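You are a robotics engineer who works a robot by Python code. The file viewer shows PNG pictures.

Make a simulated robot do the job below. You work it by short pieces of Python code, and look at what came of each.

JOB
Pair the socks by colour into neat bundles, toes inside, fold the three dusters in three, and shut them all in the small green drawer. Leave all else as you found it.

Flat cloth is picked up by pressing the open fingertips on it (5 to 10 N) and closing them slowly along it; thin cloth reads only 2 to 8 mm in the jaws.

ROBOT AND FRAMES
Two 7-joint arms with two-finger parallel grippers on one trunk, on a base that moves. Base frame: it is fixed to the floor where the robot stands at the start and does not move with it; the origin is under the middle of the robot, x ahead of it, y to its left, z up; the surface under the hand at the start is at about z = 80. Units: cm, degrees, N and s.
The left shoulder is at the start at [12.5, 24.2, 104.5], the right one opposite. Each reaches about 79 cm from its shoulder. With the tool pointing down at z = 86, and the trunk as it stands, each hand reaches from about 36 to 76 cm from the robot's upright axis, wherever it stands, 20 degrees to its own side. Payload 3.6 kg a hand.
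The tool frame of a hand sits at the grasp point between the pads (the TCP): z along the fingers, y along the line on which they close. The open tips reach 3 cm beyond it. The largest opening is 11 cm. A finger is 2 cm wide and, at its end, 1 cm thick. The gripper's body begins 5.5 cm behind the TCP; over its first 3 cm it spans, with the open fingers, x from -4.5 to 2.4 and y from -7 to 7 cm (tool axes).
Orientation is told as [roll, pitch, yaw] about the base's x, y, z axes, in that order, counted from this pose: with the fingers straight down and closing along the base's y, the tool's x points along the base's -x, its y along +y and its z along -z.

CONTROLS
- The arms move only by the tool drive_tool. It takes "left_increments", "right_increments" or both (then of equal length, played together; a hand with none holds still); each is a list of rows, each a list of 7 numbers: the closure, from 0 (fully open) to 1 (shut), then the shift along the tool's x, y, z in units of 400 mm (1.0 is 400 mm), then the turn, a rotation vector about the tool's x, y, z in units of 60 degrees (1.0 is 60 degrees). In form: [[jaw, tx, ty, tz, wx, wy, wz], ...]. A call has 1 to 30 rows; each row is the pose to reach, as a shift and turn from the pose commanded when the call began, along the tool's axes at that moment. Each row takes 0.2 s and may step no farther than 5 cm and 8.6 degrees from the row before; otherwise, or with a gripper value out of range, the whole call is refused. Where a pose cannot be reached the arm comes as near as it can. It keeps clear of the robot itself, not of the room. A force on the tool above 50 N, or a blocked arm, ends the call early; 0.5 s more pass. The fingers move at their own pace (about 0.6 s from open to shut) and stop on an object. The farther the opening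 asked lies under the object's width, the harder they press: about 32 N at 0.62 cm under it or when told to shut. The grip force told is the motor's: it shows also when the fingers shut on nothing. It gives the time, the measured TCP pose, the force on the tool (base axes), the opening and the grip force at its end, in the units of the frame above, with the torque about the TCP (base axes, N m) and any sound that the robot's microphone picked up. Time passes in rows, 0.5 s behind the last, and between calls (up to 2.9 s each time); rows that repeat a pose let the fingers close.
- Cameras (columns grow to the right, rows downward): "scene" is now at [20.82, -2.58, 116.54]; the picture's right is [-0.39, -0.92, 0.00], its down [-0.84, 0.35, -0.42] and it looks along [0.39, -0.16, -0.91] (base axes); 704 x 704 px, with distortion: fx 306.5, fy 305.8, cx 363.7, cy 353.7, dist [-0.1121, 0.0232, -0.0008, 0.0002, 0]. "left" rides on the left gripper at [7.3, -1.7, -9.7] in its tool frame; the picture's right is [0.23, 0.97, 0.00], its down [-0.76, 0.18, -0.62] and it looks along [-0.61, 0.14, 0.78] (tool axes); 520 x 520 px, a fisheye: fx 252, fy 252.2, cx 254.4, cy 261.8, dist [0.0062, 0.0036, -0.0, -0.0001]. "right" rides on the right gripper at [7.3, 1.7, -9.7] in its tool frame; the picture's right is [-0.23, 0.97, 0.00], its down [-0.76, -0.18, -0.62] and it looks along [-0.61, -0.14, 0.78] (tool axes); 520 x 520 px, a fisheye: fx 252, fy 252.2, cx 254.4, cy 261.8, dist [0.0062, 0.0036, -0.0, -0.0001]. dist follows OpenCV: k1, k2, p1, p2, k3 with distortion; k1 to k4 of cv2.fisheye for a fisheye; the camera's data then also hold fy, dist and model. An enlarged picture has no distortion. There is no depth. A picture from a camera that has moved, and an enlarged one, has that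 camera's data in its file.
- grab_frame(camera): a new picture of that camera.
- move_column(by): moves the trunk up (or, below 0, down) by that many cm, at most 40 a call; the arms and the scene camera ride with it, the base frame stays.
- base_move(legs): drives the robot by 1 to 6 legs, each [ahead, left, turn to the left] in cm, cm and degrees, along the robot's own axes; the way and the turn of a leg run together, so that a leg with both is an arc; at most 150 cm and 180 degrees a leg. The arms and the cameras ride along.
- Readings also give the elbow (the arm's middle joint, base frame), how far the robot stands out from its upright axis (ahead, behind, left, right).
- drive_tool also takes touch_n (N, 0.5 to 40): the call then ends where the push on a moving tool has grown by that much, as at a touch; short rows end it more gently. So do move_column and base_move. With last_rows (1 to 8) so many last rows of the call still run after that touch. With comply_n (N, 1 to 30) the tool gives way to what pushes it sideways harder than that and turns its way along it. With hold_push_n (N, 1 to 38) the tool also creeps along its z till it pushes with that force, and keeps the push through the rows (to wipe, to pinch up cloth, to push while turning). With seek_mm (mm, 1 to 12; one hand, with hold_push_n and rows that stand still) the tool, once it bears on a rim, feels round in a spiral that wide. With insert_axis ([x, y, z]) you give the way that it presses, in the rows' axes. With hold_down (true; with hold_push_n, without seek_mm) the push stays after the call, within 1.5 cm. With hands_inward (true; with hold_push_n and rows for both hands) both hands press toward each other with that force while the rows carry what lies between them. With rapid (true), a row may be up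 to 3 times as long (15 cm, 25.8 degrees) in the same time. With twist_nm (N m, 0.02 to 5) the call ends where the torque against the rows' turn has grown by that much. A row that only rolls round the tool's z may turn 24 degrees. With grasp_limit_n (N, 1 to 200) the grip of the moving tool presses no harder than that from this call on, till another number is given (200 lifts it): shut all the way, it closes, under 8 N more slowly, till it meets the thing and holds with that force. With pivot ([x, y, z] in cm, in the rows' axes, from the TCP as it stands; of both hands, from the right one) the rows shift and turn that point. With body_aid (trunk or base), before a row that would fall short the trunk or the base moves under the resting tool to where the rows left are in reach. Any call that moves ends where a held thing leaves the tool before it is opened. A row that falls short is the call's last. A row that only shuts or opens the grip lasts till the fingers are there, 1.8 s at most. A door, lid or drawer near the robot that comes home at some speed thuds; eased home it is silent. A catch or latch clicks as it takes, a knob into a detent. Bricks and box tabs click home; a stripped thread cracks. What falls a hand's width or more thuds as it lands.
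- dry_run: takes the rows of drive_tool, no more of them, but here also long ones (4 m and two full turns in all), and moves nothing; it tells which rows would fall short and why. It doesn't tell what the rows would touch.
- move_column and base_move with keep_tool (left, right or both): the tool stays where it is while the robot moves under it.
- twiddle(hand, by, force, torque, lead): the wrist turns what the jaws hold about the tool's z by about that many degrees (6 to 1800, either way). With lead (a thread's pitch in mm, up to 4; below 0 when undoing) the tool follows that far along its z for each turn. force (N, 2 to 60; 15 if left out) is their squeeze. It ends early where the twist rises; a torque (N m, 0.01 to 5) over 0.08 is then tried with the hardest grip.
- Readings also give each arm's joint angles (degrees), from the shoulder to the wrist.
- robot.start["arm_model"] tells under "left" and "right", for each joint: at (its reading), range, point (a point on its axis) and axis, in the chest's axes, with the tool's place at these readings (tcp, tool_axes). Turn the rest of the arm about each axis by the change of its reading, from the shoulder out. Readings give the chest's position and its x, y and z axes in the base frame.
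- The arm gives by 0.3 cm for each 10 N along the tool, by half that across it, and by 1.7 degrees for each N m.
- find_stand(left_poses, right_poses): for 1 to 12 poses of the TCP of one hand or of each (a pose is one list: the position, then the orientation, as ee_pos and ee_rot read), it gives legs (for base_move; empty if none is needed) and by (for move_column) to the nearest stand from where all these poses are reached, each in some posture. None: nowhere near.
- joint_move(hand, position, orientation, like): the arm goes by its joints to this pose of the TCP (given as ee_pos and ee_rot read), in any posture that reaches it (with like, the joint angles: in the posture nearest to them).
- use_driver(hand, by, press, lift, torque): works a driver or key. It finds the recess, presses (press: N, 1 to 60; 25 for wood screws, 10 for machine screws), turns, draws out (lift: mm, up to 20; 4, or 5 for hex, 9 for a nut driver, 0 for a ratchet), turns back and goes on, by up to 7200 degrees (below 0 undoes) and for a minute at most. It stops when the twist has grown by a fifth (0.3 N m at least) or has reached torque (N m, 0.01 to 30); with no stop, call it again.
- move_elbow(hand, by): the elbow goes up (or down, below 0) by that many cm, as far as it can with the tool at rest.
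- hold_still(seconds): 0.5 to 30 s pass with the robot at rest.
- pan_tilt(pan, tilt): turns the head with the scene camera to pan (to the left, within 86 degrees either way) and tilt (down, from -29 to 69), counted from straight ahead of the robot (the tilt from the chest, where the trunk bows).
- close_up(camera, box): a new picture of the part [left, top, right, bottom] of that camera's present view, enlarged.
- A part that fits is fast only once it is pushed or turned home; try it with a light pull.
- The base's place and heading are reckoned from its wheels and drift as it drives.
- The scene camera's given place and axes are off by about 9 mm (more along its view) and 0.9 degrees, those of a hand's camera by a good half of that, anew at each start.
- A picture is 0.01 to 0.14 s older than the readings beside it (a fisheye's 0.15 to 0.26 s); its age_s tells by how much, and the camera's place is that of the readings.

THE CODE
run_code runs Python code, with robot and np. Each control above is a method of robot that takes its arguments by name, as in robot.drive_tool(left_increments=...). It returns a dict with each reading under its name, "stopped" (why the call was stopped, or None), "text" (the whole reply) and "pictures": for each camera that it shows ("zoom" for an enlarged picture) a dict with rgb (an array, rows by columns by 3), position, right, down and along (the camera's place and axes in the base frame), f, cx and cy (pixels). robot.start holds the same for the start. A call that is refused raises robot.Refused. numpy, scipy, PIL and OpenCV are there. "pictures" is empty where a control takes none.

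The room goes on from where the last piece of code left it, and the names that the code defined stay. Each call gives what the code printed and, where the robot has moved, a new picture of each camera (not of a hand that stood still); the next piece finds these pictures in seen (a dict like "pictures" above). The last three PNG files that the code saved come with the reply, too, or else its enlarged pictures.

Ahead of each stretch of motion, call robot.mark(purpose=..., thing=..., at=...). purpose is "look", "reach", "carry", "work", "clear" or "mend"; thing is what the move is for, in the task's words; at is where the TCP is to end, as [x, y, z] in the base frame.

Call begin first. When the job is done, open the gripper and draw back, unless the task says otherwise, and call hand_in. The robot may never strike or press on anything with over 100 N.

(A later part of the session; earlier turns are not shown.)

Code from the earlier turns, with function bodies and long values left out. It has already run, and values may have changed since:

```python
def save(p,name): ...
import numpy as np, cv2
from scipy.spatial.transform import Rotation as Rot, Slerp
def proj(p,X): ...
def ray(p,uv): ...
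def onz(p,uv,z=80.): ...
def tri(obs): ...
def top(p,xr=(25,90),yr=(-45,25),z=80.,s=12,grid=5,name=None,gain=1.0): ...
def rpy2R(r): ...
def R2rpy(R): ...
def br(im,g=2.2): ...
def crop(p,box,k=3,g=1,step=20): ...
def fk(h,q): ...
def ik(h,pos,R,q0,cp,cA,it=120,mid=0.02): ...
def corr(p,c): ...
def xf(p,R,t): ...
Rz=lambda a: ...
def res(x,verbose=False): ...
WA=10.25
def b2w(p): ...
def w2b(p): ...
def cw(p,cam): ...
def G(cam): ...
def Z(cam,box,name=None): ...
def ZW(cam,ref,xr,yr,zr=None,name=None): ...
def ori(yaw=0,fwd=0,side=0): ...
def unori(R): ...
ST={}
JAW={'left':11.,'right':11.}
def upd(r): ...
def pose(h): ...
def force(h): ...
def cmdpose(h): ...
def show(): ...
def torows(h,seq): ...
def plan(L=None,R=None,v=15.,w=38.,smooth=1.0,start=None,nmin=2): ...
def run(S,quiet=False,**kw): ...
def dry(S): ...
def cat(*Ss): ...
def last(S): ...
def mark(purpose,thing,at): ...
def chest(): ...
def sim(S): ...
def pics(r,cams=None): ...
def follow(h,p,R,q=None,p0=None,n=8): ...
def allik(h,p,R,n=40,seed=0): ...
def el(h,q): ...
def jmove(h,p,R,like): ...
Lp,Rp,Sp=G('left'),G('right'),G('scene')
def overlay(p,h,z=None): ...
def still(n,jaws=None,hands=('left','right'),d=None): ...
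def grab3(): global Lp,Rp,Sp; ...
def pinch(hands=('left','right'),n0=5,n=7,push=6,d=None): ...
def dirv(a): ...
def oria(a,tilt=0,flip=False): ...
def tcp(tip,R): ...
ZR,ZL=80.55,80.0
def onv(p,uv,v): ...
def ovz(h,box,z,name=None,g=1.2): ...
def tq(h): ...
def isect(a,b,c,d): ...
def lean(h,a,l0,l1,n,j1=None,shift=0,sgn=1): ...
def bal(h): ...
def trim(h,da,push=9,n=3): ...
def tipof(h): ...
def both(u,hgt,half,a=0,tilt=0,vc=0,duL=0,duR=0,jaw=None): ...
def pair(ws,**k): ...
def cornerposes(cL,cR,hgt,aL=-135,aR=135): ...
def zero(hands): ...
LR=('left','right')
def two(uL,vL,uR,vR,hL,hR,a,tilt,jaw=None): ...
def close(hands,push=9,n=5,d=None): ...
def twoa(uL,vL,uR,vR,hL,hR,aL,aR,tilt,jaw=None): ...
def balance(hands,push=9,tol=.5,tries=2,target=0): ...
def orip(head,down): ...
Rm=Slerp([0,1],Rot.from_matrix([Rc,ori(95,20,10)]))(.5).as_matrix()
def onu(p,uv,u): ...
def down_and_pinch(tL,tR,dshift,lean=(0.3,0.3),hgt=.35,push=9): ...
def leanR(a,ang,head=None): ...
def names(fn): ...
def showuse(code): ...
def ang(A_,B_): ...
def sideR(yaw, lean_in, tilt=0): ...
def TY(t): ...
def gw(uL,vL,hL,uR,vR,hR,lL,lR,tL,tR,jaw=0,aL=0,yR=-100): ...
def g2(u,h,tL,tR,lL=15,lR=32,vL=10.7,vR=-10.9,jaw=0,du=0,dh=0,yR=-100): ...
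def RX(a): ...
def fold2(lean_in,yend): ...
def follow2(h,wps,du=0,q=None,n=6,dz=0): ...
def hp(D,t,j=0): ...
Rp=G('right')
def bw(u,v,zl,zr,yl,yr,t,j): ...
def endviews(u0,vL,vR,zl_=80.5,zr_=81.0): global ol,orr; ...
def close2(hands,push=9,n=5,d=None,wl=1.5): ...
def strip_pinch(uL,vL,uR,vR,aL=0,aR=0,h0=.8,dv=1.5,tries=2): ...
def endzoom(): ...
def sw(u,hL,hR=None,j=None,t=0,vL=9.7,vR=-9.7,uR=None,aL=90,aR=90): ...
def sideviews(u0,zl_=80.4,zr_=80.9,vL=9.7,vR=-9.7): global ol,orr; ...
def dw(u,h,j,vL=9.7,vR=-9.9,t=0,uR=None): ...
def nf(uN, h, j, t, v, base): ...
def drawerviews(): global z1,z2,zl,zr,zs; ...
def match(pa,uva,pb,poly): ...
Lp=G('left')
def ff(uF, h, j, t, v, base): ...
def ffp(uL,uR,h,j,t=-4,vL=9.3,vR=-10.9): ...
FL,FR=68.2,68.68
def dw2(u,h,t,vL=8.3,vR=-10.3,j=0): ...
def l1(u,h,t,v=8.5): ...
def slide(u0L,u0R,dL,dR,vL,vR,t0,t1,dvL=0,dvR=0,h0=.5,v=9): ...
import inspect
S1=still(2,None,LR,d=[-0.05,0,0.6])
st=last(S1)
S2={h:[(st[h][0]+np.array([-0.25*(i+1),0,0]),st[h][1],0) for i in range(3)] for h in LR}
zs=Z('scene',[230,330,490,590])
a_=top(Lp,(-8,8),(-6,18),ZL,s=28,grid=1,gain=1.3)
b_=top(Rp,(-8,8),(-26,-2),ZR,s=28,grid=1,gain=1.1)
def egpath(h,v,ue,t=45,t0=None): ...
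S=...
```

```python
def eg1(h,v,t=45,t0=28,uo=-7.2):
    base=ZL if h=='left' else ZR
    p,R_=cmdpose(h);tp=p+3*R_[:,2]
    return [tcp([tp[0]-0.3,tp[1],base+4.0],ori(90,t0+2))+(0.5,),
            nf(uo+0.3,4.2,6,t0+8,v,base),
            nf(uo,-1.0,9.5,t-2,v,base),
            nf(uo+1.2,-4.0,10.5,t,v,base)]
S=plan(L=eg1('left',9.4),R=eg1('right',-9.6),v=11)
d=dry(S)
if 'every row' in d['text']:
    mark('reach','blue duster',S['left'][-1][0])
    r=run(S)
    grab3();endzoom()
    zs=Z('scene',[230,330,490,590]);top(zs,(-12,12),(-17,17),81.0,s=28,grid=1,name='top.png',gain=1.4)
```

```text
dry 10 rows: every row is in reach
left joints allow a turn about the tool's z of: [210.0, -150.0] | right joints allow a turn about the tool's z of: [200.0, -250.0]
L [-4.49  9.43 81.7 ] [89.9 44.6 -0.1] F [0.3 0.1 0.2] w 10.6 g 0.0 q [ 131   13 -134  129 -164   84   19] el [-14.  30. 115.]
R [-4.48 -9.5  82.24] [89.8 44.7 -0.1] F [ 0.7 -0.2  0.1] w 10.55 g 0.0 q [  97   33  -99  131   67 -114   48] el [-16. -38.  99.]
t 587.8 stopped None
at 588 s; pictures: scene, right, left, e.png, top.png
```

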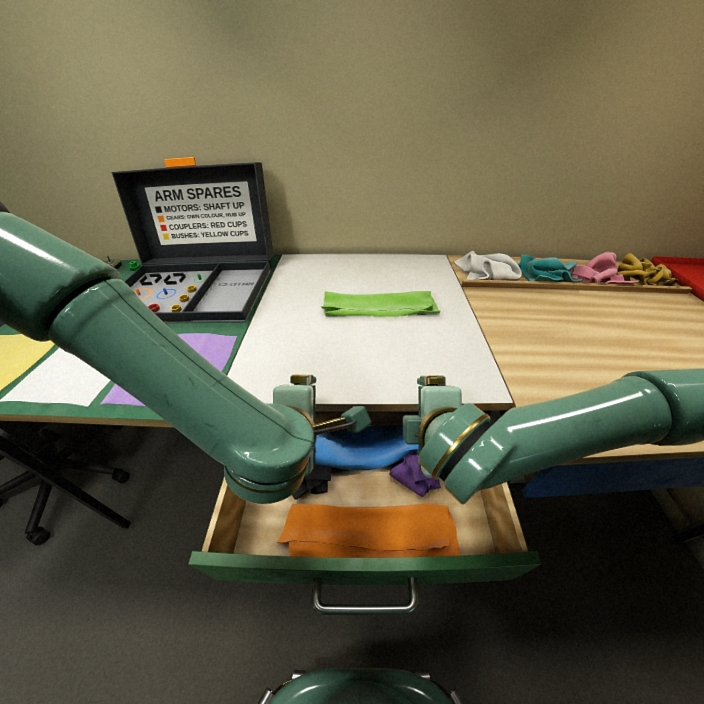

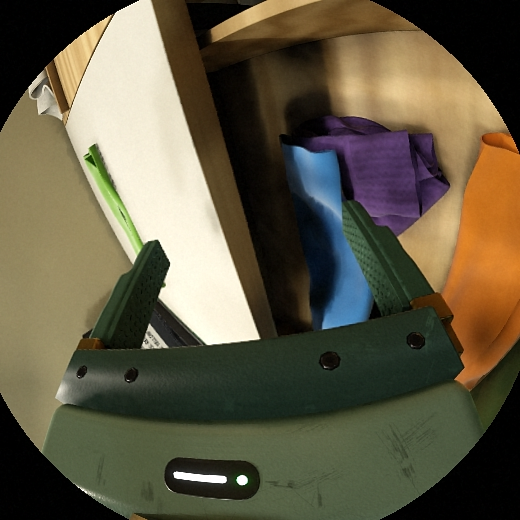

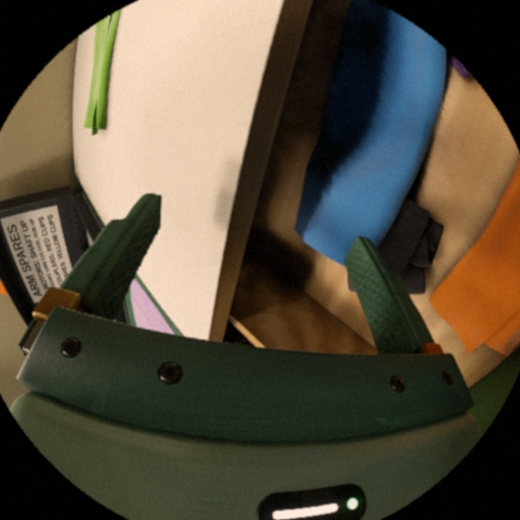

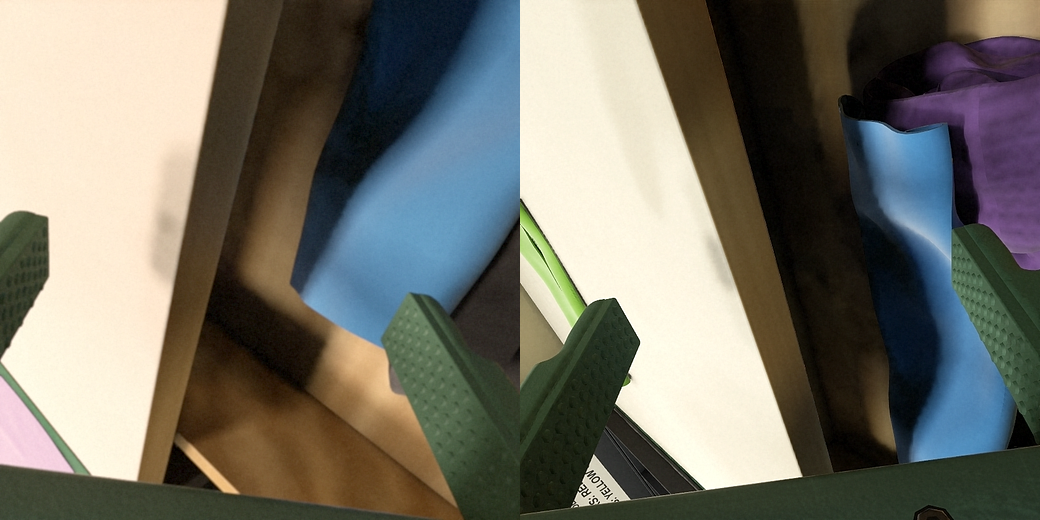

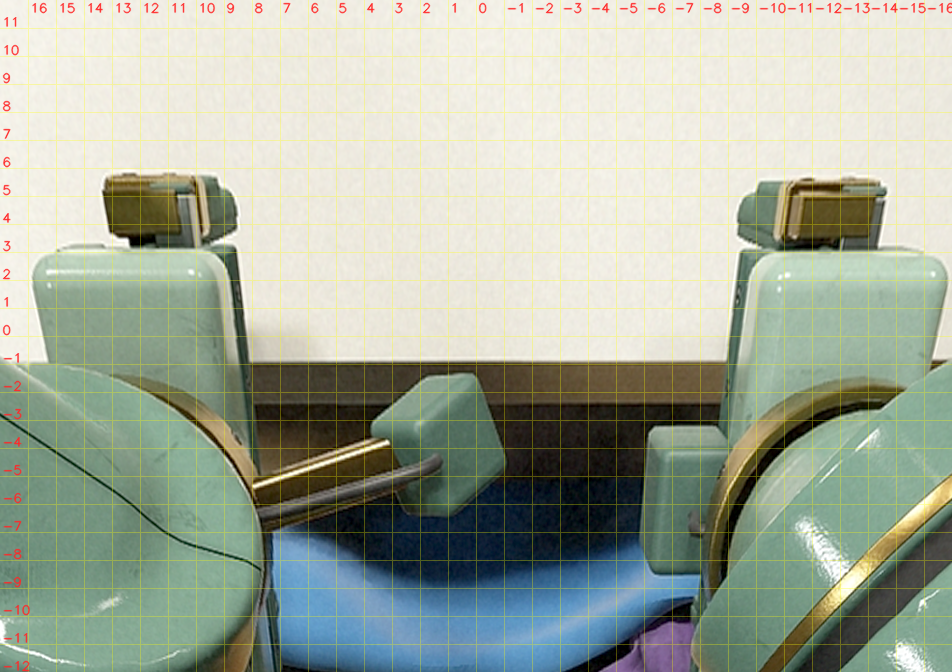

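```python
zr=Z('right',[250,90,410,250]);zl=Z('left',[280,120,460,300])
save(np.hstack([br(zl['rgb'],1.6),br(zr['rgb'],1.6)]),'e.png')
zr2=Z('right',[270,200,430,360]);zl2=Z('left',[300,0,480,180])
save(np.hstack([br(zl2['rgb'],1.8),br(zr2['rgb'],1.8)]),'e2.png')
zs=Z('scene',[290,390,450,550]);save(br(zs['rgb'],1.6),'z1.png')
```

```text
at 588 s; pictures: e.png, e2.png, z1.png
```

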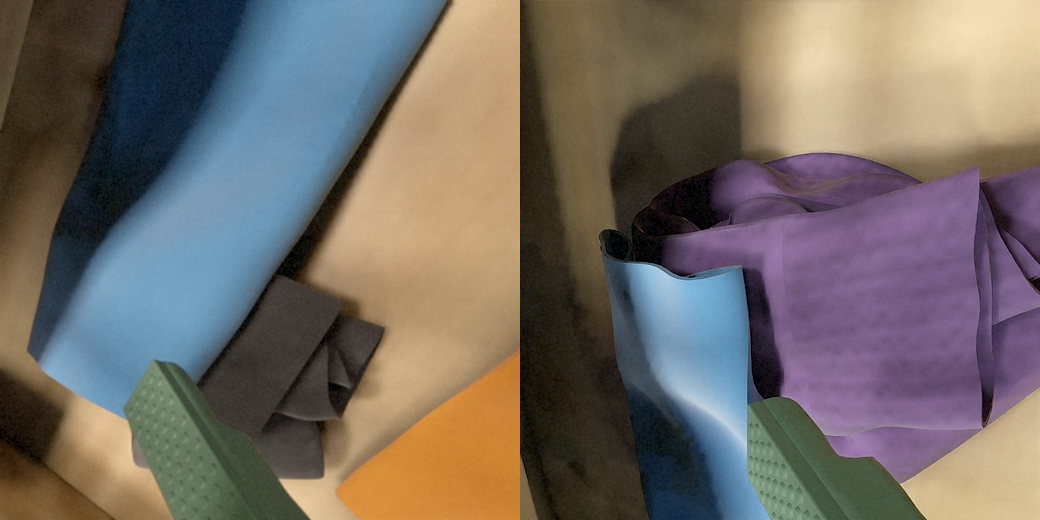

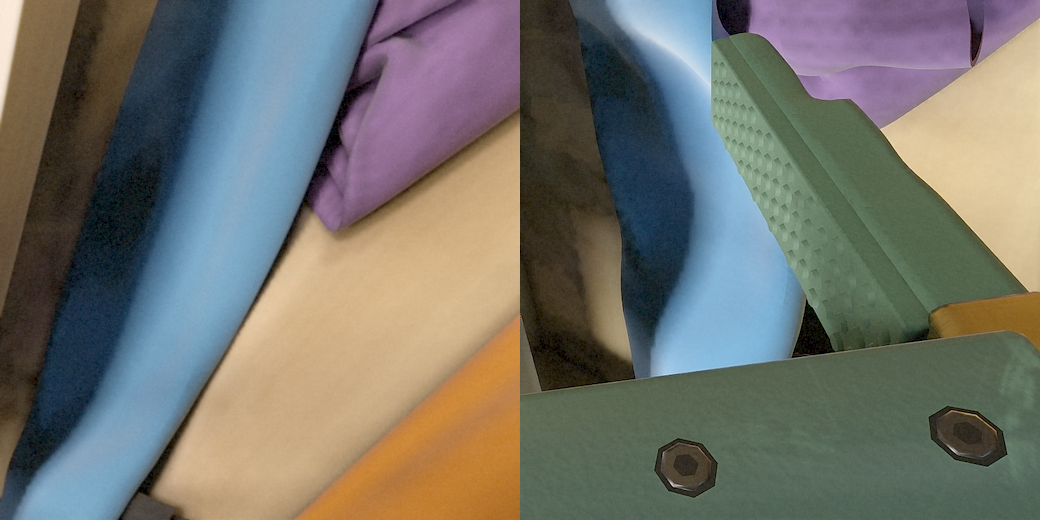

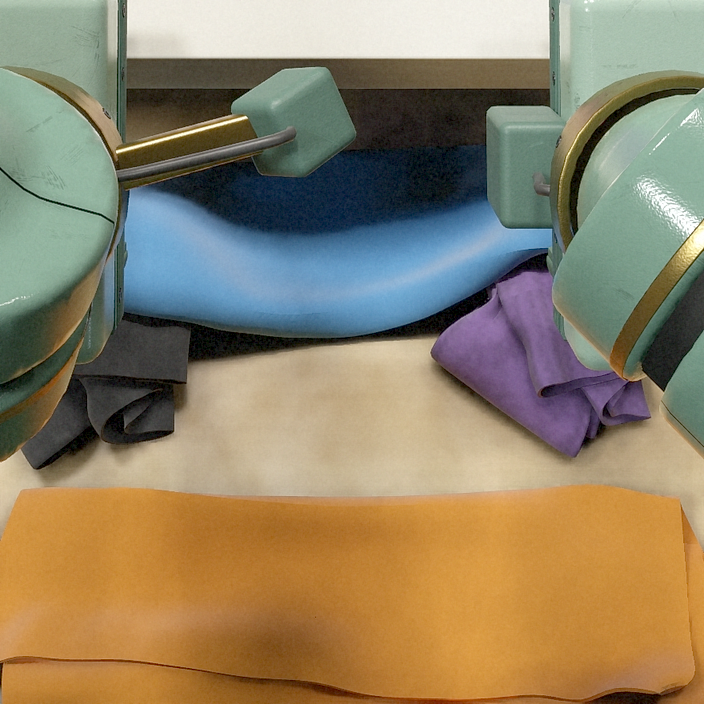

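```python
print(Lp['position'],Rp['position'],Sp['position'])
ims=[]
for z in (70.5,73):
    a_=top(Lp,(-12,6),(-6,18),z-0.3,s=20,grid=1,gain=1.6);b_=top(Rp,(-12,6),(-18,8),z+0.2,s=20,grid=1,gain=1.5);c_=top(zs,(-12,6),(-10,10),z,s=20,grid=1,gain=1.6)
    ims.append(np.hstack([a_,c_,b_]))
save(np.vstack(ims),'o.png')
```

```text
[-9.6   2.46 89.91] [-12.78 -16.9   87.57] [-32.54   0.19 121.21]
at 588 s; pictures: o.png
```

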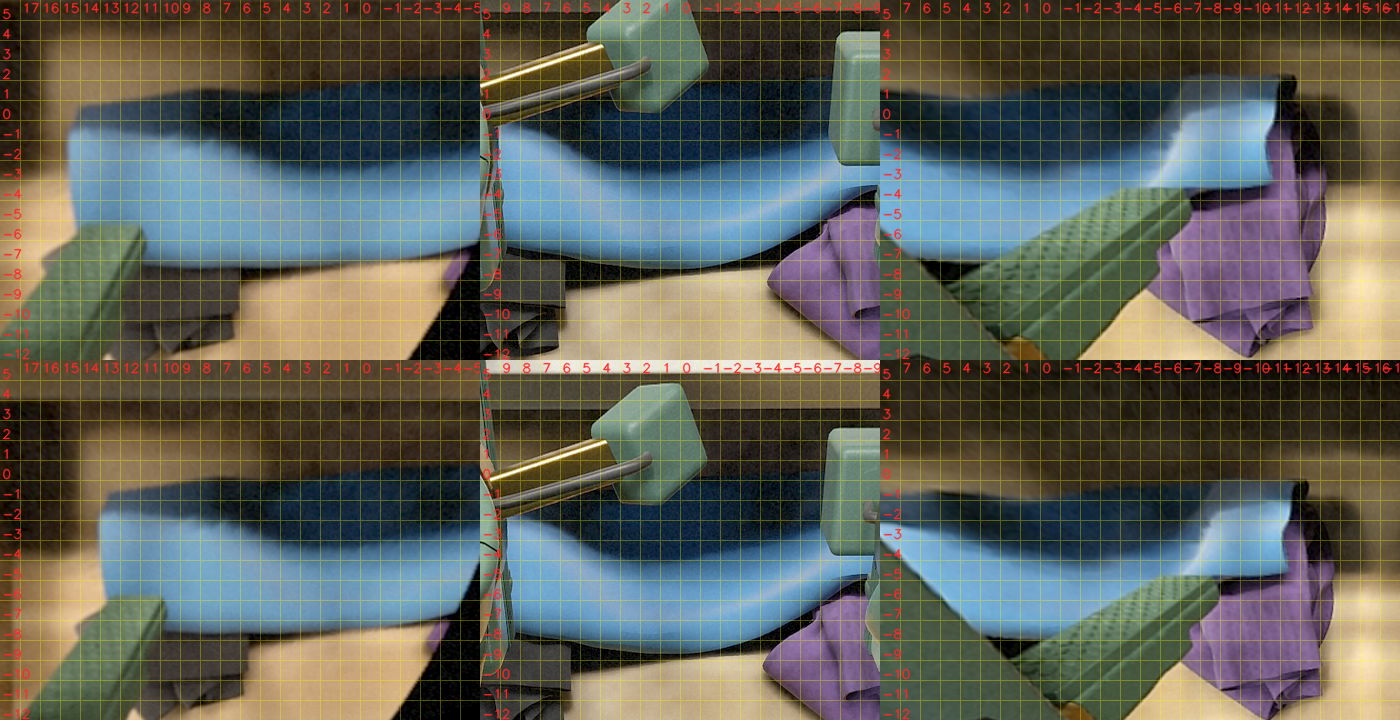

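```python
zr=Z('right',[268,110,355,197]);zl=Z('left',[280,195,367,282])
a_=cv2.resize(br(zl['rgb'],2.2),(800,800),interpolation=cv2.INTER_CUBIC);b_=cv2.resize(br(zr['rgb'],2.2),(800,800),interpolation=cv2.INTER_CUBIC)
save(np.hstack([a_,b_]),'e.png')
```

```text
at 588 s; pictures: e.png
```

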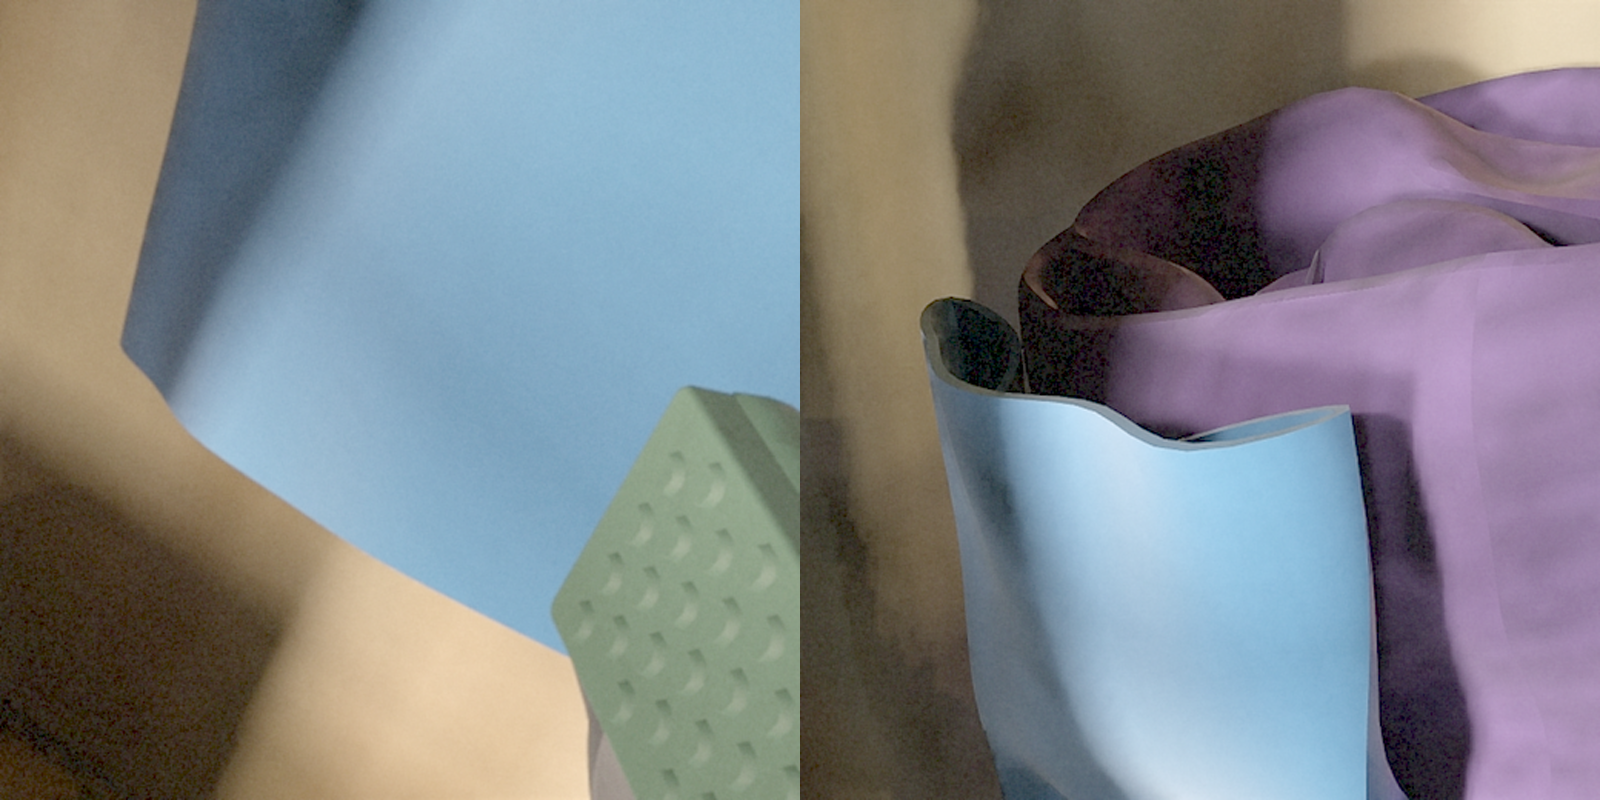

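```python
def Rin(t,b): return ori(90,t)@Rot.from_euler('y',b,degrees=True).as_matrix()
def nfb(uN,h,j,t,b,v,base,back=0):
    R_=Rin(t,b);tip=np.array([uN,v,base+h])-R_[:,1]*(j/2)-back*R_[:,2]
    return tcp(tip,R_)+(j,)
print(np.round(Rin(40,25),2))
for t,bl,br_ in ((40,25,-25),(40,30,-15),(38,30,-20),(38,20,-20),(35,35,-20)):
    Lw=[nfb(-6.0,0.9,5,t,bl,4.7,FL,back=7),nfb(-6.0,0.9,5,t,bl,4.7,FL),nfb(-6.0,4,0,t,bl,4.7,FL)]
    Rw=[nfb(-4.7,0.9,5,t,br_,-3.3,FR,back=7),nfb(-4.7,0.9,5,t,br_,-3.3,FR),nfb(-4.7,4,0,t,br_,-3.3,FR)]
    S=plan(L=Lw,R=Rw,v=12);print(t,bl,br_);d=dry(S)
```

```text
[[-0.27 -0.77  0.58]
 [-0.91  0.   -0.42]
 [ 0.32 -0.64 -0.69]]
40 25 -25
dry 10 rows: left hand would fall short: row 2, 3, 4, 5, 6, 7, 8, 9, 10 (row 2: joint 3, 5 at its end (1 is at the shoulder); short by 0.9 cm and 3.0 degrees; another posture of the arm reaches the last pose; with body_aid the robot looks for a place from which the rows are in reach)
40 30 -15
dry 11 rows: left hand would fall short: row 2, 3, 4, 5, 6, 7, 8, 9, 10, 11 (row 2: joint 3, 5 at its end (1 is at the shoulder); short by 0.7 cm and 3.0 degrees; another posture of the arm reaches the last pose; with body_aid the robot looks for a place from which the rows are in reach)
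38 30 -20
dry 11 rows: left hand would fall short: row 2, 3, 4, 5, 6, 7, 8, 9, 10, 11 (row 2: joint 3, 5 at its end (1 is at the shoulder); short by 0.6 cm and 3.0 degrees; another posture of the arm reaches the last pose; with body_aid the robot looks for a place from which the rows are in reach)
38 20 -20
dry 10 rows: left hand would fall short: row 2, 3, 4, 5, 6, 7, 8, 9, 10 (row 2: joint 3, 5 at its end (1 is at the shoulder); short by 0.5 cm and 1.0 degrees; another posture of the arm reaches the last pose; with body_aid the robot looks for a place from which the rows are in reach)
35 35 -20
dry 12 rows: left hand would fall short: row 2, 3, 4, 5, 6, 7, 8, 9, 10, 11, 12 (row 2: joint 3, 5 at its end (1 is at the shoulder); short by 0.4 cm and 2.0 degrees; another posture of the arm reaches the last pose; with body_aid the robot looks for a place from which the rows are in reach)
at 588 s; pictures: scene
```

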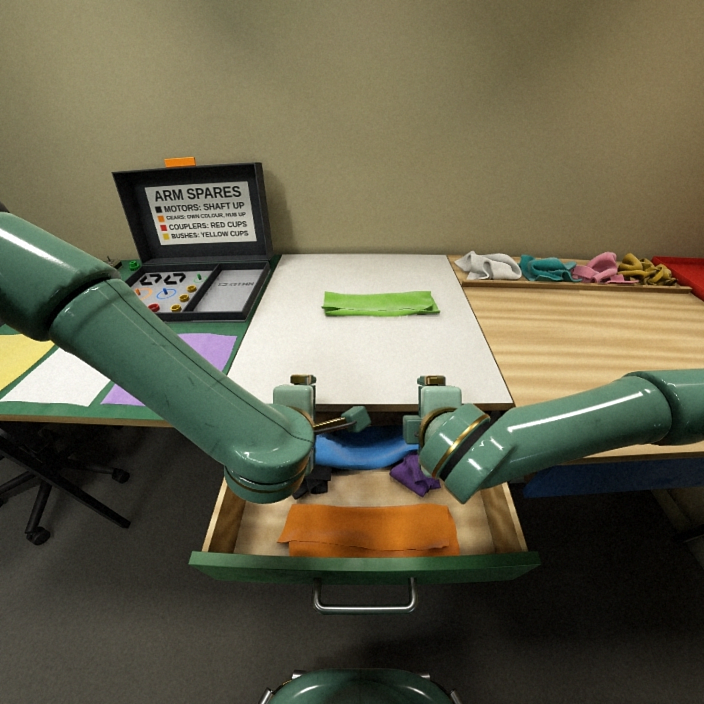

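```python
am=robot.start['arm_model']
for h in LR:
    J=am[h]['joints'] if 'joints' in am[h] else am[h]
    try: print(h,[np.round(j['range']).tolist() for j in J])
    except Exception as e: print(am[h])
cp,cA=chest();print(cp,np.round(cA,2))
rng=np.random.default_rng(0)
def sols(h,p,R_,n=40):
    J=am[h]['joints'] if 'joints' in am[h] else am[h]
    lo=np.array([j['range'][0] for j in J]);hi=np.array([j['range'][1] for j in J])
    out=[]
    for i in range(n):
        q0=lo+(hi-lo)*rng.random(7)
        q,e=ik(h,p,R_,q0,cp,cA)
        if np.max(e)<0.3 and not any(np.abs(q-o).max()<25 for o in out): out.append(q)
    return [np.round(o).astype(int).tolist() for o in out]
w=nfb(-6.0,0.9,5,40,25,4.7,FL)
print(sols('left',w[0],w[1]))
Rm=w[1]@np.diag([-1,-1,1])
print(sols('left',w[0],Rm))
w=nfb(-4.7,0.9,5,40,-20,-3.3,FR);print(follow2('right',[w[:2]]))
```

```text
{'at': [110.12, 17.25, -84.54, 109.39, -124.44, 117.28, -126.39], 'range': [[-66.0, 170.0], [-23.0, 147.0], [-147.0, 147.0], [2.0, 144.0], [-164.0, 164.0], [-164.0, 164.0], [-172.0, 172.0]], 'point': [[1.93, 17.38, 0.01], [1.93, 24.18, 0.01], [10.32, 26.96, 3.09], [30.61, 30.66, 10.83], [32.69, 21.39, 12.58], [31.38, 1.9, 13.97], [32.99, 1.93, 8.71]], 'axis': [[0.0, -1.0, 0.0001], [-0.3446, 0.0001, 0.9387], [-0.8965, -0.2966, -0.3291], [0.3696, -0.0909, -0.9247], [0.0671, 0.9952, -0.0711], [0.5144, 0.5168, 0.6843], [-0.2935, -0.0059, 0.9559]], 'slides': [False, False, False, False, False, False, False], 'tcp': [36.96, 2.01, -4.19], 'tool_axes': [[-0.9559, -0.0086, -0.2936], [-0.0099, 0.9999, 0.0031], [0.2935, 0.0059, -0.9559]]}
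{'at': [-0.24, 141.51, 7.18, 138.36, -75.84, 51.99, -145.06], 'range': [[-66.0, 170.0], [-23.0, 147.0], [-147.0, 147.0], [2.0, 144.0], [-164.0, 164.0], [-164.0, 164.0], [-172.0, 172.0]], 'point': [[1.93, -17.36, 0.01], [1.93, -24.16, 0.01], [1.95, -29.98, 7.34], [4.91, -43.29, 24.65], [13.13, -39.4, 21.4], [26.01, -29.02, 10.91], [27.66, -28.98, 5.66]], 'axis': [[0.0, -1.0, 0.0001], [-1.0, 0.0, 0.0036], [0.0028, -0.6223, 0.7828], [-0.1228, 0.7767, 0.6178], [0.6574, 0.5301, -0.5356], [-0.3215, 0.7154, -0.6204], [0.3002, 0.0069, -0.9538]], 'slides': [False, False, False, False, False, False, False], 'tcp': [31.71, -28.88, -7.22], 'tool_axes': [[-0.9539, 0.0044, -0.3002], [0.0021, 1.0, 0.0079], [0.3002, 0.0069, -0.9538]]}
[-44.96   0.69 105.22] [[ 0.96 -0.   -0.29]
 [ 0.    1.    0.  ]
 [ 0.29 -0.    0.96]]
Traceback (most recent call last):
  File "code231", line 18, in <module>
    print(sols('left',w[0],w[1]))
          ~~~~^^^^^^^^^^^^^^^^^^
  File "code231", line 10, in sols
    lo=np.array([j['range'][0] for j in J]);hi=np.array([j['range'][1] for j in J])
                 ~^^^^^^^^^
TypeError: string indices must be integers, not 'str'
at 588 s; pictures: none, as the robot has not moved
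```

```python
def sols(h,p,R_,n=40):
    rg=np.array(am[h]['range']);lo,hi=rg[:,0],rg[:,1]
    out=[]
    for i in range(n):
        q0=lo+(hi-lo)*rng.random(7)
        q,e=ik(h,p,R_,q0,cp,cA)
        if np.max(e)<0.3 and not any(np.abs(q-o).max()<30 for o in out): out.append(q)
    return [np.round(o).astype(int).tolist() for o in out]
w=nfb(-6.0,0.9,5,40,25,4.7,FL)
for s_ in sols('left',w[0],w[1]): print(s_)
Rm=w[1]@np.diag([-1,-1,1]);print()
for s_ in sols('left',w[0],Rm): print(s_)
w=nfb(-4.7,0.9,5,40,-20,-3.3,FR);print(follow2('right',[w[:2]]))
```

```text
[11, -17, -12, 123, 156, 95, -123]
[10, -21, -9, 123, 32, -95, 109]
[63, 39, -80, 123, 36, -72, -170]
[40, 31, -54, 123, 38, -79, 169]

[10, -21, -9, 123, 155, 95, 52]
[103, 31, -125, 123, 26, -61, 49]
[58, 38, -75, 123, 36, -73, 6]
[10, -21, -9, 123, 32, -95, -71]
[(array([  85.,   35., -103.,  121.,   38.,  -74.,   30.]), 0.01)]
at 588 s; pictures: none, as the robot has not moved
```

```python
FLP=np.diag([-1.,-1,1])
def P(h,u,hh,j,t,v,base,b=0,ref='mid',back=0,flip=True):
    R_=Rin(t,b if h=='left' else -b)
    tip=np.array([u,v,base+hh],float)-back*R_[:,2]+{'mid':0,'near':-1,'far':1}[ref]*R_[:,1]*(j/2)
    return tcp(tip,R_@FLP if (h=='left' and flip) else R_)+(j,)
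def fkW(h,q):
    x,Rc,a,b=fk(h,q);return cA.T@x+cp,cA.T@Rc,a,b
wA=P('left',-8,12,6,30,20,ZL,b=0,flip=False)
qA=follow2('left',[wA[:2]])[0];print(qA)
wB=P('left',-10,9,6,38,14,ZL,b=15)
qB,e=ik('left',wB[0],wB[1],np.array([95,33,-105,125,45,-80,-10.]),cp,cA);print(np.round(qB),e)
for s in np.linspace(0,1,9):
    q=qA[0]*(1-s)+qB*s;p,R_,a,b=fkW('left',q);print(np.round(p),np.round(R_[:,2],2),np.round(p+R_@np.array([7.3,-1.7,-9.7])))
print(wA[0],wB[0])
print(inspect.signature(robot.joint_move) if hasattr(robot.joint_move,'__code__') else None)
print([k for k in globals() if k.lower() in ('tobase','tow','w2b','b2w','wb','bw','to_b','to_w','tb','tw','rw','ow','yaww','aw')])
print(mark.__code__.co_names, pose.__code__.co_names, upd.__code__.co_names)
```

```text
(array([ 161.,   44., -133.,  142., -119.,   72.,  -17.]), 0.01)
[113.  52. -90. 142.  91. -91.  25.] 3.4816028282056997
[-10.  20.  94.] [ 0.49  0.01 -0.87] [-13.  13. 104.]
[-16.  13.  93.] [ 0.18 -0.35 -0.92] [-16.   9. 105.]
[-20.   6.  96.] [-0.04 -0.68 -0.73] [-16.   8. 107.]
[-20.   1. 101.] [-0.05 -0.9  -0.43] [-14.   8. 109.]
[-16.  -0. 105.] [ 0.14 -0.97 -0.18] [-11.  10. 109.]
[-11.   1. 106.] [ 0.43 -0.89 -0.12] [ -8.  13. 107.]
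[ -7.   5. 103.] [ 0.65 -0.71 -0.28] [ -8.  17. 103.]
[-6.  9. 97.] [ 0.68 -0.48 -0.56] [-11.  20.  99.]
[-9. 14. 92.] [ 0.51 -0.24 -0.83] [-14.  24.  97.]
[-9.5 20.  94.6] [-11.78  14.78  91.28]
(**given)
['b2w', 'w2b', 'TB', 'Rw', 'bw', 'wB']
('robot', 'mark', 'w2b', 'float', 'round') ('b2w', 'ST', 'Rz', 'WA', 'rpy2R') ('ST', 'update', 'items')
at 588 s; pictures: none, as the robot has not moved
```

```python
wA=P('left',3,11,6,38,19,ZL,b=0,flip=False)
qA=follow2('left',[wA[:2]])[0];print(qA)
wB=P('left',-3,9,5,36,16,ZL,b=12)
qB,e=ik('left',wB[0],wB[1],np.array([95,33,-105,125,45,-80,-10.]),cp,cA);print(np.round(qB),e)
for s in np.linspace(0,1,9):
    q=qA[0]*(1-s)+qB*s;p,R_,a,b=fkW('left',q);print(np.round(p),np.round(R_[:,2],2),np.round(p+R_@np.array([7.3,-1.7,-9.7])))
seq=[P('left',-6,.9,5,40,4.7,FL,b=20,ref='near',back=7),P('left',-6,.9,5,40,4.7,FL,b=20,ref='near'),P('left',-8,7,0,40,4.7,FL,b=20),P('left',-19,3.5,0,3,4.7,FL,b=20),P('left',-15,20,0,10,9.5,FL),P('left',31,3,0,50,6,ZL),P('left',2,0.5,0,35,9.5,ZL),P('left',-1.2,-5,10,45,9.5,ZL,ref='near'),P('left',-19,14,0,0,9.5,FL),P('left',-16,4,0,-25,9.5,FL)]
for o in follow2('left',[s_[:2] for s_ in seq],q=qB): print(o)
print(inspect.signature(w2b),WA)
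def R2rpy(R_):
    from scipy.optimize import least_squares
    best=None
    for y0 in (-170,-90,0,90):
        s=least_squares(lambda a:(rpy2R(a)-R_).ravel(),[0,0,y0])
        if best is None or s.cost<best.cost: best=s
    return best.x,best.cost
print(ST['left_ee_pos'],ST['left_ee_rot'],w2b(pose('left')[0]),R2rpy(Rz(WA)@pose('left')[1]))
```

```text
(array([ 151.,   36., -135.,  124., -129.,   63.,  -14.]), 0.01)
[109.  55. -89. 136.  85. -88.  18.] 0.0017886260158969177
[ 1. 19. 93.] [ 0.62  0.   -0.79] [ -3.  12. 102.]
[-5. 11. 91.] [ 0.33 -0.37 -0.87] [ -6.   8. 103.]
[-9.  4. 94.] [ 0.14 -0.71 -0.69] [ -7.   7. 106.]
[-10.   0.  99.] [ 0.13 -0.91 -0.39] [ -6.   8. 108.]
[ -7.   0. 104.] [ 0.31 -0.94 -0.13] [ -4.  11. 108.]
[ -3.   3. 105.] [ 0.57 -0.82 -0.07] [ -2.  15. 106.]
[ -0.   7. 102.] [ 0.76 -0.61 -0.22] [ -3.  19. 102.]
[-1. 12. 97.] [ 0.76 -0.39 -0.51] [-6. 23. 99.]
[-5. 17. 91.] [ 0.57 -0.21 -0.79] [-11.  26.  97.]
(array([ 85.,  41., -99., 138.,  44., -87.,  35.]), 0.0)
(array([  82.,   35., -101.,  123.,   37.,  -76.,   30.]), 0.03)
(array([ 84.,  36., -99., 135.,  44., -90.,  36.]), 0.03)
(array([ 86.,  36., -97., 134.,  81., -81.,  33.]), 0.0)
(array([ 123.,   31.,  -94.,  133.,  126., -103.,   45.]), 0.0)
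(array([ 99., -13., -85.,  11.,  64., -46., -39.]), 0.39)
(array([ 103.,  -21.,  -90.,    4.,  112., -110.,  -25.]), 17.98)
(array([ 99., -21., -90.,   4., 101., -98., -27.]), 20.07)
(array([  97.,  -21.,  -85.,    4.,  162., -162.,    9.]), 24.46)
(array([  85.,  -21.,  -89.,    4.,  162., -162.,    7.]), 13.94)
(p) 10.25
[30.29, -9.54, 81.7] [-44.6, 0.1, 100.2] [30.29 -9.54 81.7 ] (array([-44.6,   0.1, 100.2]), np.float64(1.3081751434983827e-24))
at 588 s; pictures: none, as the robot has not moved
```

```python
p,R_=cmdpose('left')
Lw=[(p+np.array([0,2,7]),Rin(42,0),8),wA]
Rw_=[P('right',-9.5,8.5,6.5,42,-7.5,FR,b=10,ref='near'),P('right',-4.7,.9,5,40,-3.2,FR,b=18,ref='near',back=7)]
S=plan(L=Lw,R=Rw_,v=13)
d=dry(S)
for p,R_,j in S['right']:
    tp=p+3*R_[:,2];print(np.round((tp+R_[:,1]*j/2)[[0,2]],1),np.round((tp-R_[:,1]*j/2)[[0,2]],1),round(j,1))
if 'every row' in d['text']:
    mark('mend','blue duster',wB[0])
    r=run(S,quiet=True)
    try:
        r=robot.joint_move(hand='left',position=[float(x) for x in w2b(wB[0])],orientation=[float(x) for x in R2rpy(Rz(WA)@wB[1])[0]],like=[float(x) for x in qB])
        upd(r);print(r['text'][:600])
    except robot.Refused as e: print('refused',e)
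    show();print(cmdpose('left'))
    grab3()
```

```text
dry 9 rows: every row is in reach
[-6.4 76.5] [ 0.8 83.6] 10.1
[-7.3 76.7] [-0.7 83. ] 9.1
[-8.4 76.9] [-2.8 82.2] 7.7
[-9.2 76.9] [-4.2 81.4] 6.7
[-9.4 76.5] [-4.8 80.5] 6.1
[-9.2 75.9] [-4.9 79.6] 5.7
[-9.1 75.3] [-5.  78.8] 5.4
[-9.  74.9] [-5.1 78.1] 5.1
[-9.  74.7] [-5.1 77.9] 5.0
left joints allow a turn about the tool's z of: [170.0, -230.0] | right joints allow a turn about the tool's z of: [210.0, -250.0]
clock: 594.7
left_ee_pos: [28.72, -2.45, 91.37]
left_ee_rot: [36.6, -10.0, -87.0]
left_contact_force: [0.3, 0.1, 0.7]
left_wrist_torque: [0.01, 0.09, -0.01]
left_grip_width: 6.1
left_grasp_force: 0.0
left_joint angles: [108.1, 55.1, -87.2, 136.5, 85.4, -88.8, 17.7]
left_elbow: [5.31, 25.89, 105.19]
right_ee_pos: [28.73, -25.83, 78.47]
right_ee_rot: [-41.7, -13.5, 112.3]
right_contact_force: [0.5, -0.3, -0.1]
right_wrist_torque: [0.04, 0.01, 0.04]
right_grip_width: 5.05
right_grasp_force: 0.0
right_joint angles: [88.2, 38.9, -100.3, 135.8, 47.3, -89.1, 36.3]
right_elbow: [25.31, -61.49, 95.8]
t
L [-4.77 16.69 91.37] [-98.7  35.  -15.1] F [0.3 0.  0.7] w 6.1 g 0.0 q [108  55 -87 136  85 -89  18] el [-23.  49. 105.]
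R [-8.92 -6.32 78.47] [104.9  37.9  23.1] F [ 0.4 -0.4 -0.1] w 5.05 g 0.0 q [  88   39 -100  136   47  -89   36] el [-19. -41.  96.]
t 594.7 stopped None
(array([-4.77, 16.69, 91.37]), array([[ 0.12,  0.81,  0.57],
       [ 0.98,  0.  , -0.21],
       [-0.17,  0.59, -0.79]]))
at 595 s; pictures: scene, right, left
```

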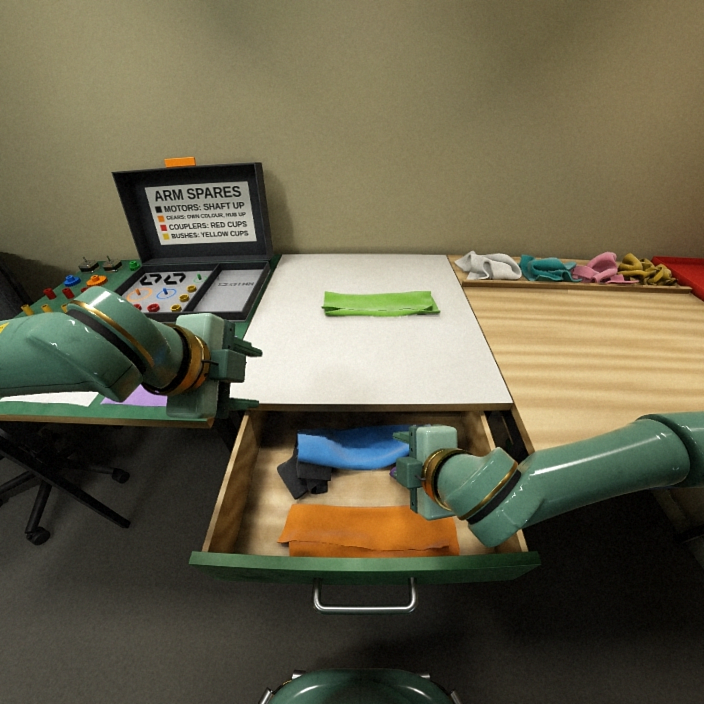

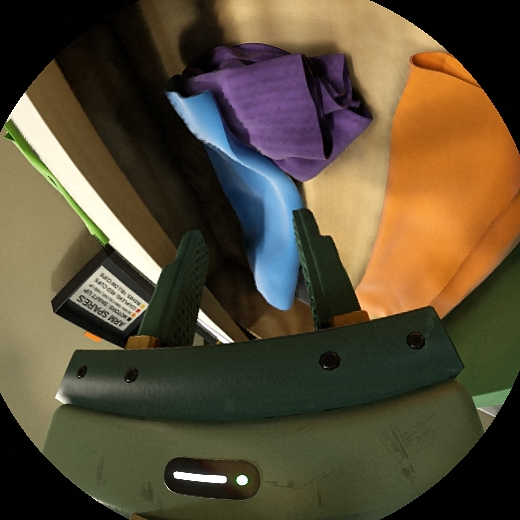

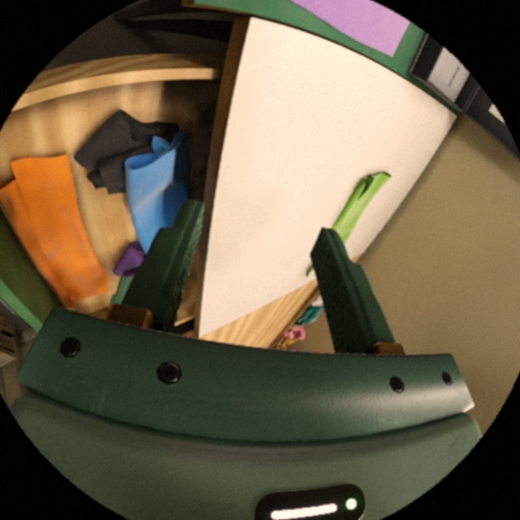

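```python
zl=Z('left',[95,110,215,230]);zr=Z('right',[160,50,350,240]);zs=Z('scene',[275,400,435,560])
up=lambda a,n=760:cv2.resize(a,(n,n),interpolation=cv2.INTER_CUBIC)
save(np.hstack([up(br(zl['rgb'],1.9)),up(br(zr['rgb'],1.9))]),'e.png')
save(br(zs['rgb'],1.7),'z1.png')
print(zl['position'],zr['position'],zs['position'],zl['rgb'].shape,zs['rgb'].shape)
```

```text
[-10.95  25.7   96.4 ] [-14.93 -16.32  82.29] [-32.54   0.21 121.2 ] (520, 520, 3) (704, 704, 3)
at 595 s; pictures: e.png, z1.png
```

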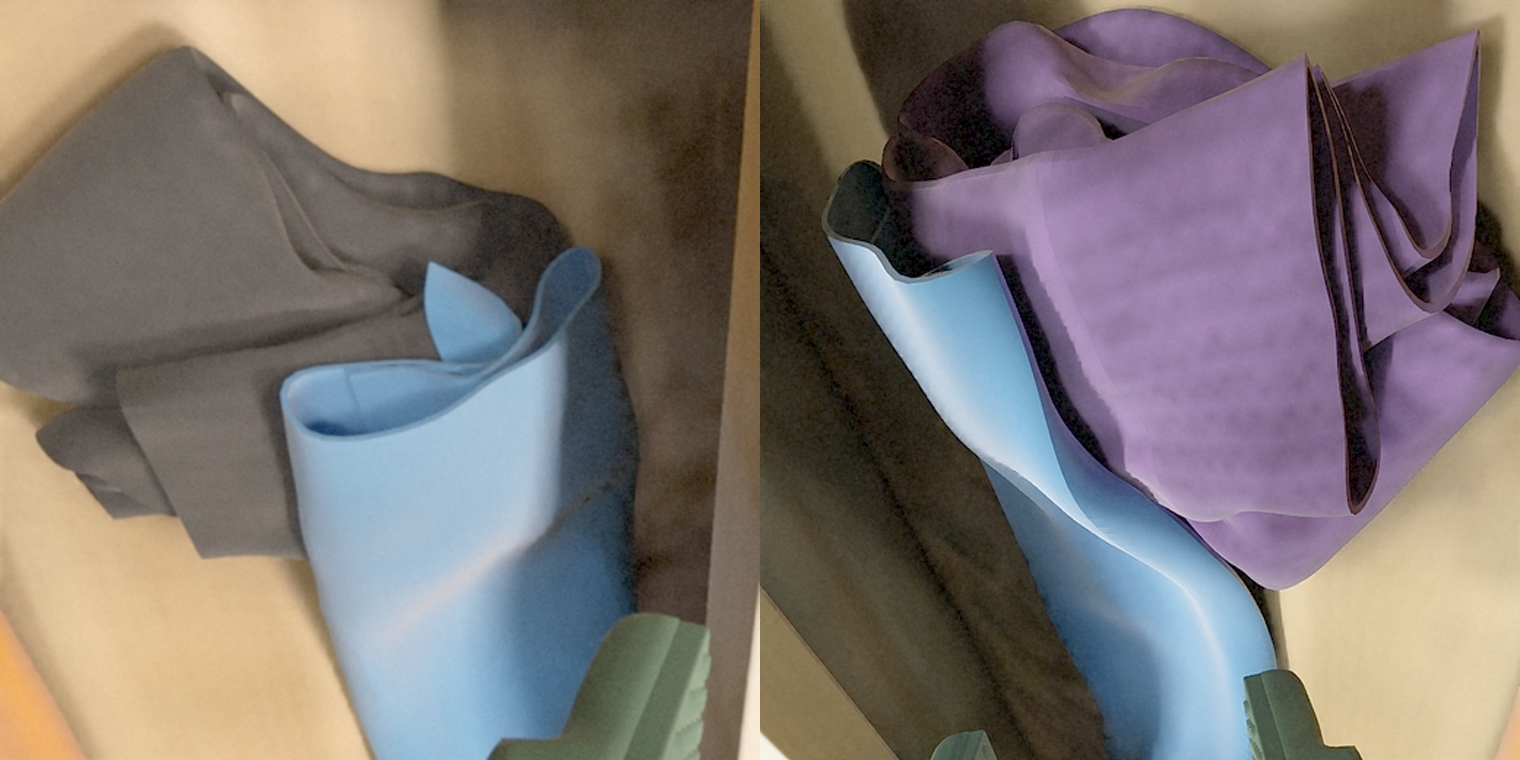

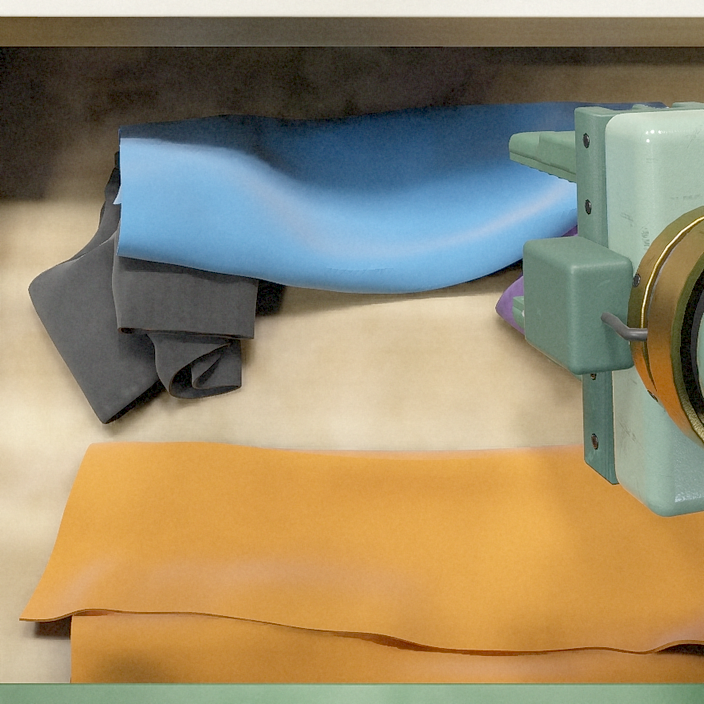

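```python
zr2=Z('right',[170,80,350,260]);zl2=Z('left',[100,130,230,260])
def bluemask(im):
    a=cv2.GaussianBlur(im,(5,5),0).astype(float)+3
    return (a[...,2]>1.25*a[...,0])&(a[...,1]>1.08*a[...,0])
def nearedge(p,z,vs):
    m=bluemask(p['rgb']);us=np.arange(-12,2,0.05);out=[]
    for v in vs:
        X=np.stack([us,np.full_like(us,v),np.full_like(us,z)],1);uv=np.round(proj(p,X)).astype(int)
        ok=(uv[:,0]>=0)&(uv[:,0]<m.shape[1])&(uv[:,1]>=0)&(uv[:,1]<m.shape[0])
        b=np.zeros(len(us),bool);b[ok]=m[uv[ok,1],uv[ok,0]]
        k=np.where(np.convolve(b,np.ones(6),'valid')>=6)[0]
        out.append(us[k[0]] if len(k) else np.nan)
    return np.array(out)
vs=np.arange(-10,13,1.)
print('v     ',vs)
for z in (69,70.5,72,73.5):
    print('z',z)
    for n,p,dz in (('L',zl2,-.2),('S',zs,0),('R',zr2,.25)):
        print(' ',n,np.round(nearedge(p,z+dz,vs),1).tolist())
ims=[]
for z in (68.4,71.5):
    ims.append(np.hstack([top(zl2,(-14,2),(-6,16),z-.2,s=22,grid=1,gain=1.8),top(zs,(-14,2),(-8,14),z,s=22,grid=1,gain=1.7),top(zr2,(-14,2),(-15,5),z+.25,s=22,grid=1,gain=1.8)]))
save(np.vstack(ims),'o.png')
```

```text
v      [-10.  -9.  -8.  -7.  -6.  -5.  -4.  -3.  -2.  -1.   0.   1.   2.   3.   4.   5.   6.   7.   8.   9.  10.  11.  12.]
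z 69
  L [nan, nan, nan, -6.5, -6.8, -6.9, -7.1, -7.2, -7.3, -7.4, -7.5, -7.5, -7.5, -7.5, -7.7, -7.6, -7.8, -7.7, -7.6, -7.5, -7.6, -4.0, -4.1]
  S [-7.5, -10.5, -10.1, -4.1, -4.8, -5.6, -5.9, -6.2, -6.4, -6.6, -6.6, -6.6, -6.5, -6.4, -6.3, -6.5, -6.1, -5.9, -5.8, -5.6, -5.4, -5.2, -5.0]
  R [0.3, 0.2, 0.1, -0.1, -1.6, -3.7, -5.1, -5.9, -6.5, -6.6, -6.0, -5.4, -5.3, -5.3, -5.4, -5.3, -5.5, -5.5, -5.6, -4.8, -3.4, -2.1, -0.8]
z 70.5
  L [nan, nan, nan, nan, nan, -6.8, -7.0, -7.2, -7.3, -7.4, -7.6, -7.6, -7.7, -7.7, -7.7, -7.8, -7.8, -7.9, -7.9, -7.8, -7.7, -7.8, -4.4]
  S [nan, -10.5, -10.7, -4.9, -5.1, -6.2, -6.7, -6.9, -7.2, -7.3, -7.4, -7.3, -7.3, -7.2, -7.1, -7.0, -6.8, -6.6, -6.5, -6.3, -6.1, -6.0, -5.6]
  R [-1.6, -1.6, -1.8, -3.5, -5.4, -6.6, -7.3, -7.5, -7.1, -6.5, -6.4, -6.5, -6.5, -6.6, -6.6, -6.7, -6.1, -4.7, -3.4, -2.0, -0.7, 0.6, nan]
z 72
  L [nan, nan, nan, nan, nan, nan, nan, -7.0, -7.3, -7.5, -7.6, -7.7, -7.8, -7.9, -7.9, -7.9, -8.0, -8.0, -8.1, -8.1, -7.9, -7.9, -7.9]
  S [nan, -11.2, -11.3, -5.7, -5.8, -7.0, -7.4, -7.7, -7.9, -8.1, -8.1, -8.1, -8.0, -7.9, -7.8, -7.7, -7.5, -7.4, -7.2, -7.0, -6.9, -6.7, -4.2]
  R [-3.4, -3.6, -5.5, -7.1, -8.0, -8.4, -8.3, -7.6, -7.5, -7.5, -7.5, -7.6, -7.8, -7.3, -6.0, -4.7, -3.3, -2.0, -0.6, nan, nan, nan, nan]
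z 73.5
  L [nan, nan, nan, nan, nan, nan, nan, nan, nan, -7.4, -7.6, -7.7, -7.8, -8.0, -8.0, -8.1, -8.1, -8.1, -8.2, -8.2, -8.2, -8.1, -8.0]
  S [-0.2, -11.8, -12.0, -6.5, -6.6, -7.7, -8.1, -8.4, -8.6, -8.8, -8.9, -8.8, -8.8, -8.7, -8.5, -8.5, -8.3, -8.1, -8.0, -7.7, -7.6, -7.4, -2.8]
  R [-5.3, -7.4, -8.7, -9.3, -9.4, -8.7, -8.6, -8.7, -8.7, -8.8, -8.6, -7.3, -5.9, -4.6, -3.3, nan, nan, nan, nan, nan, nan, nan, nan]
at 595 s; pictures: o.png
```

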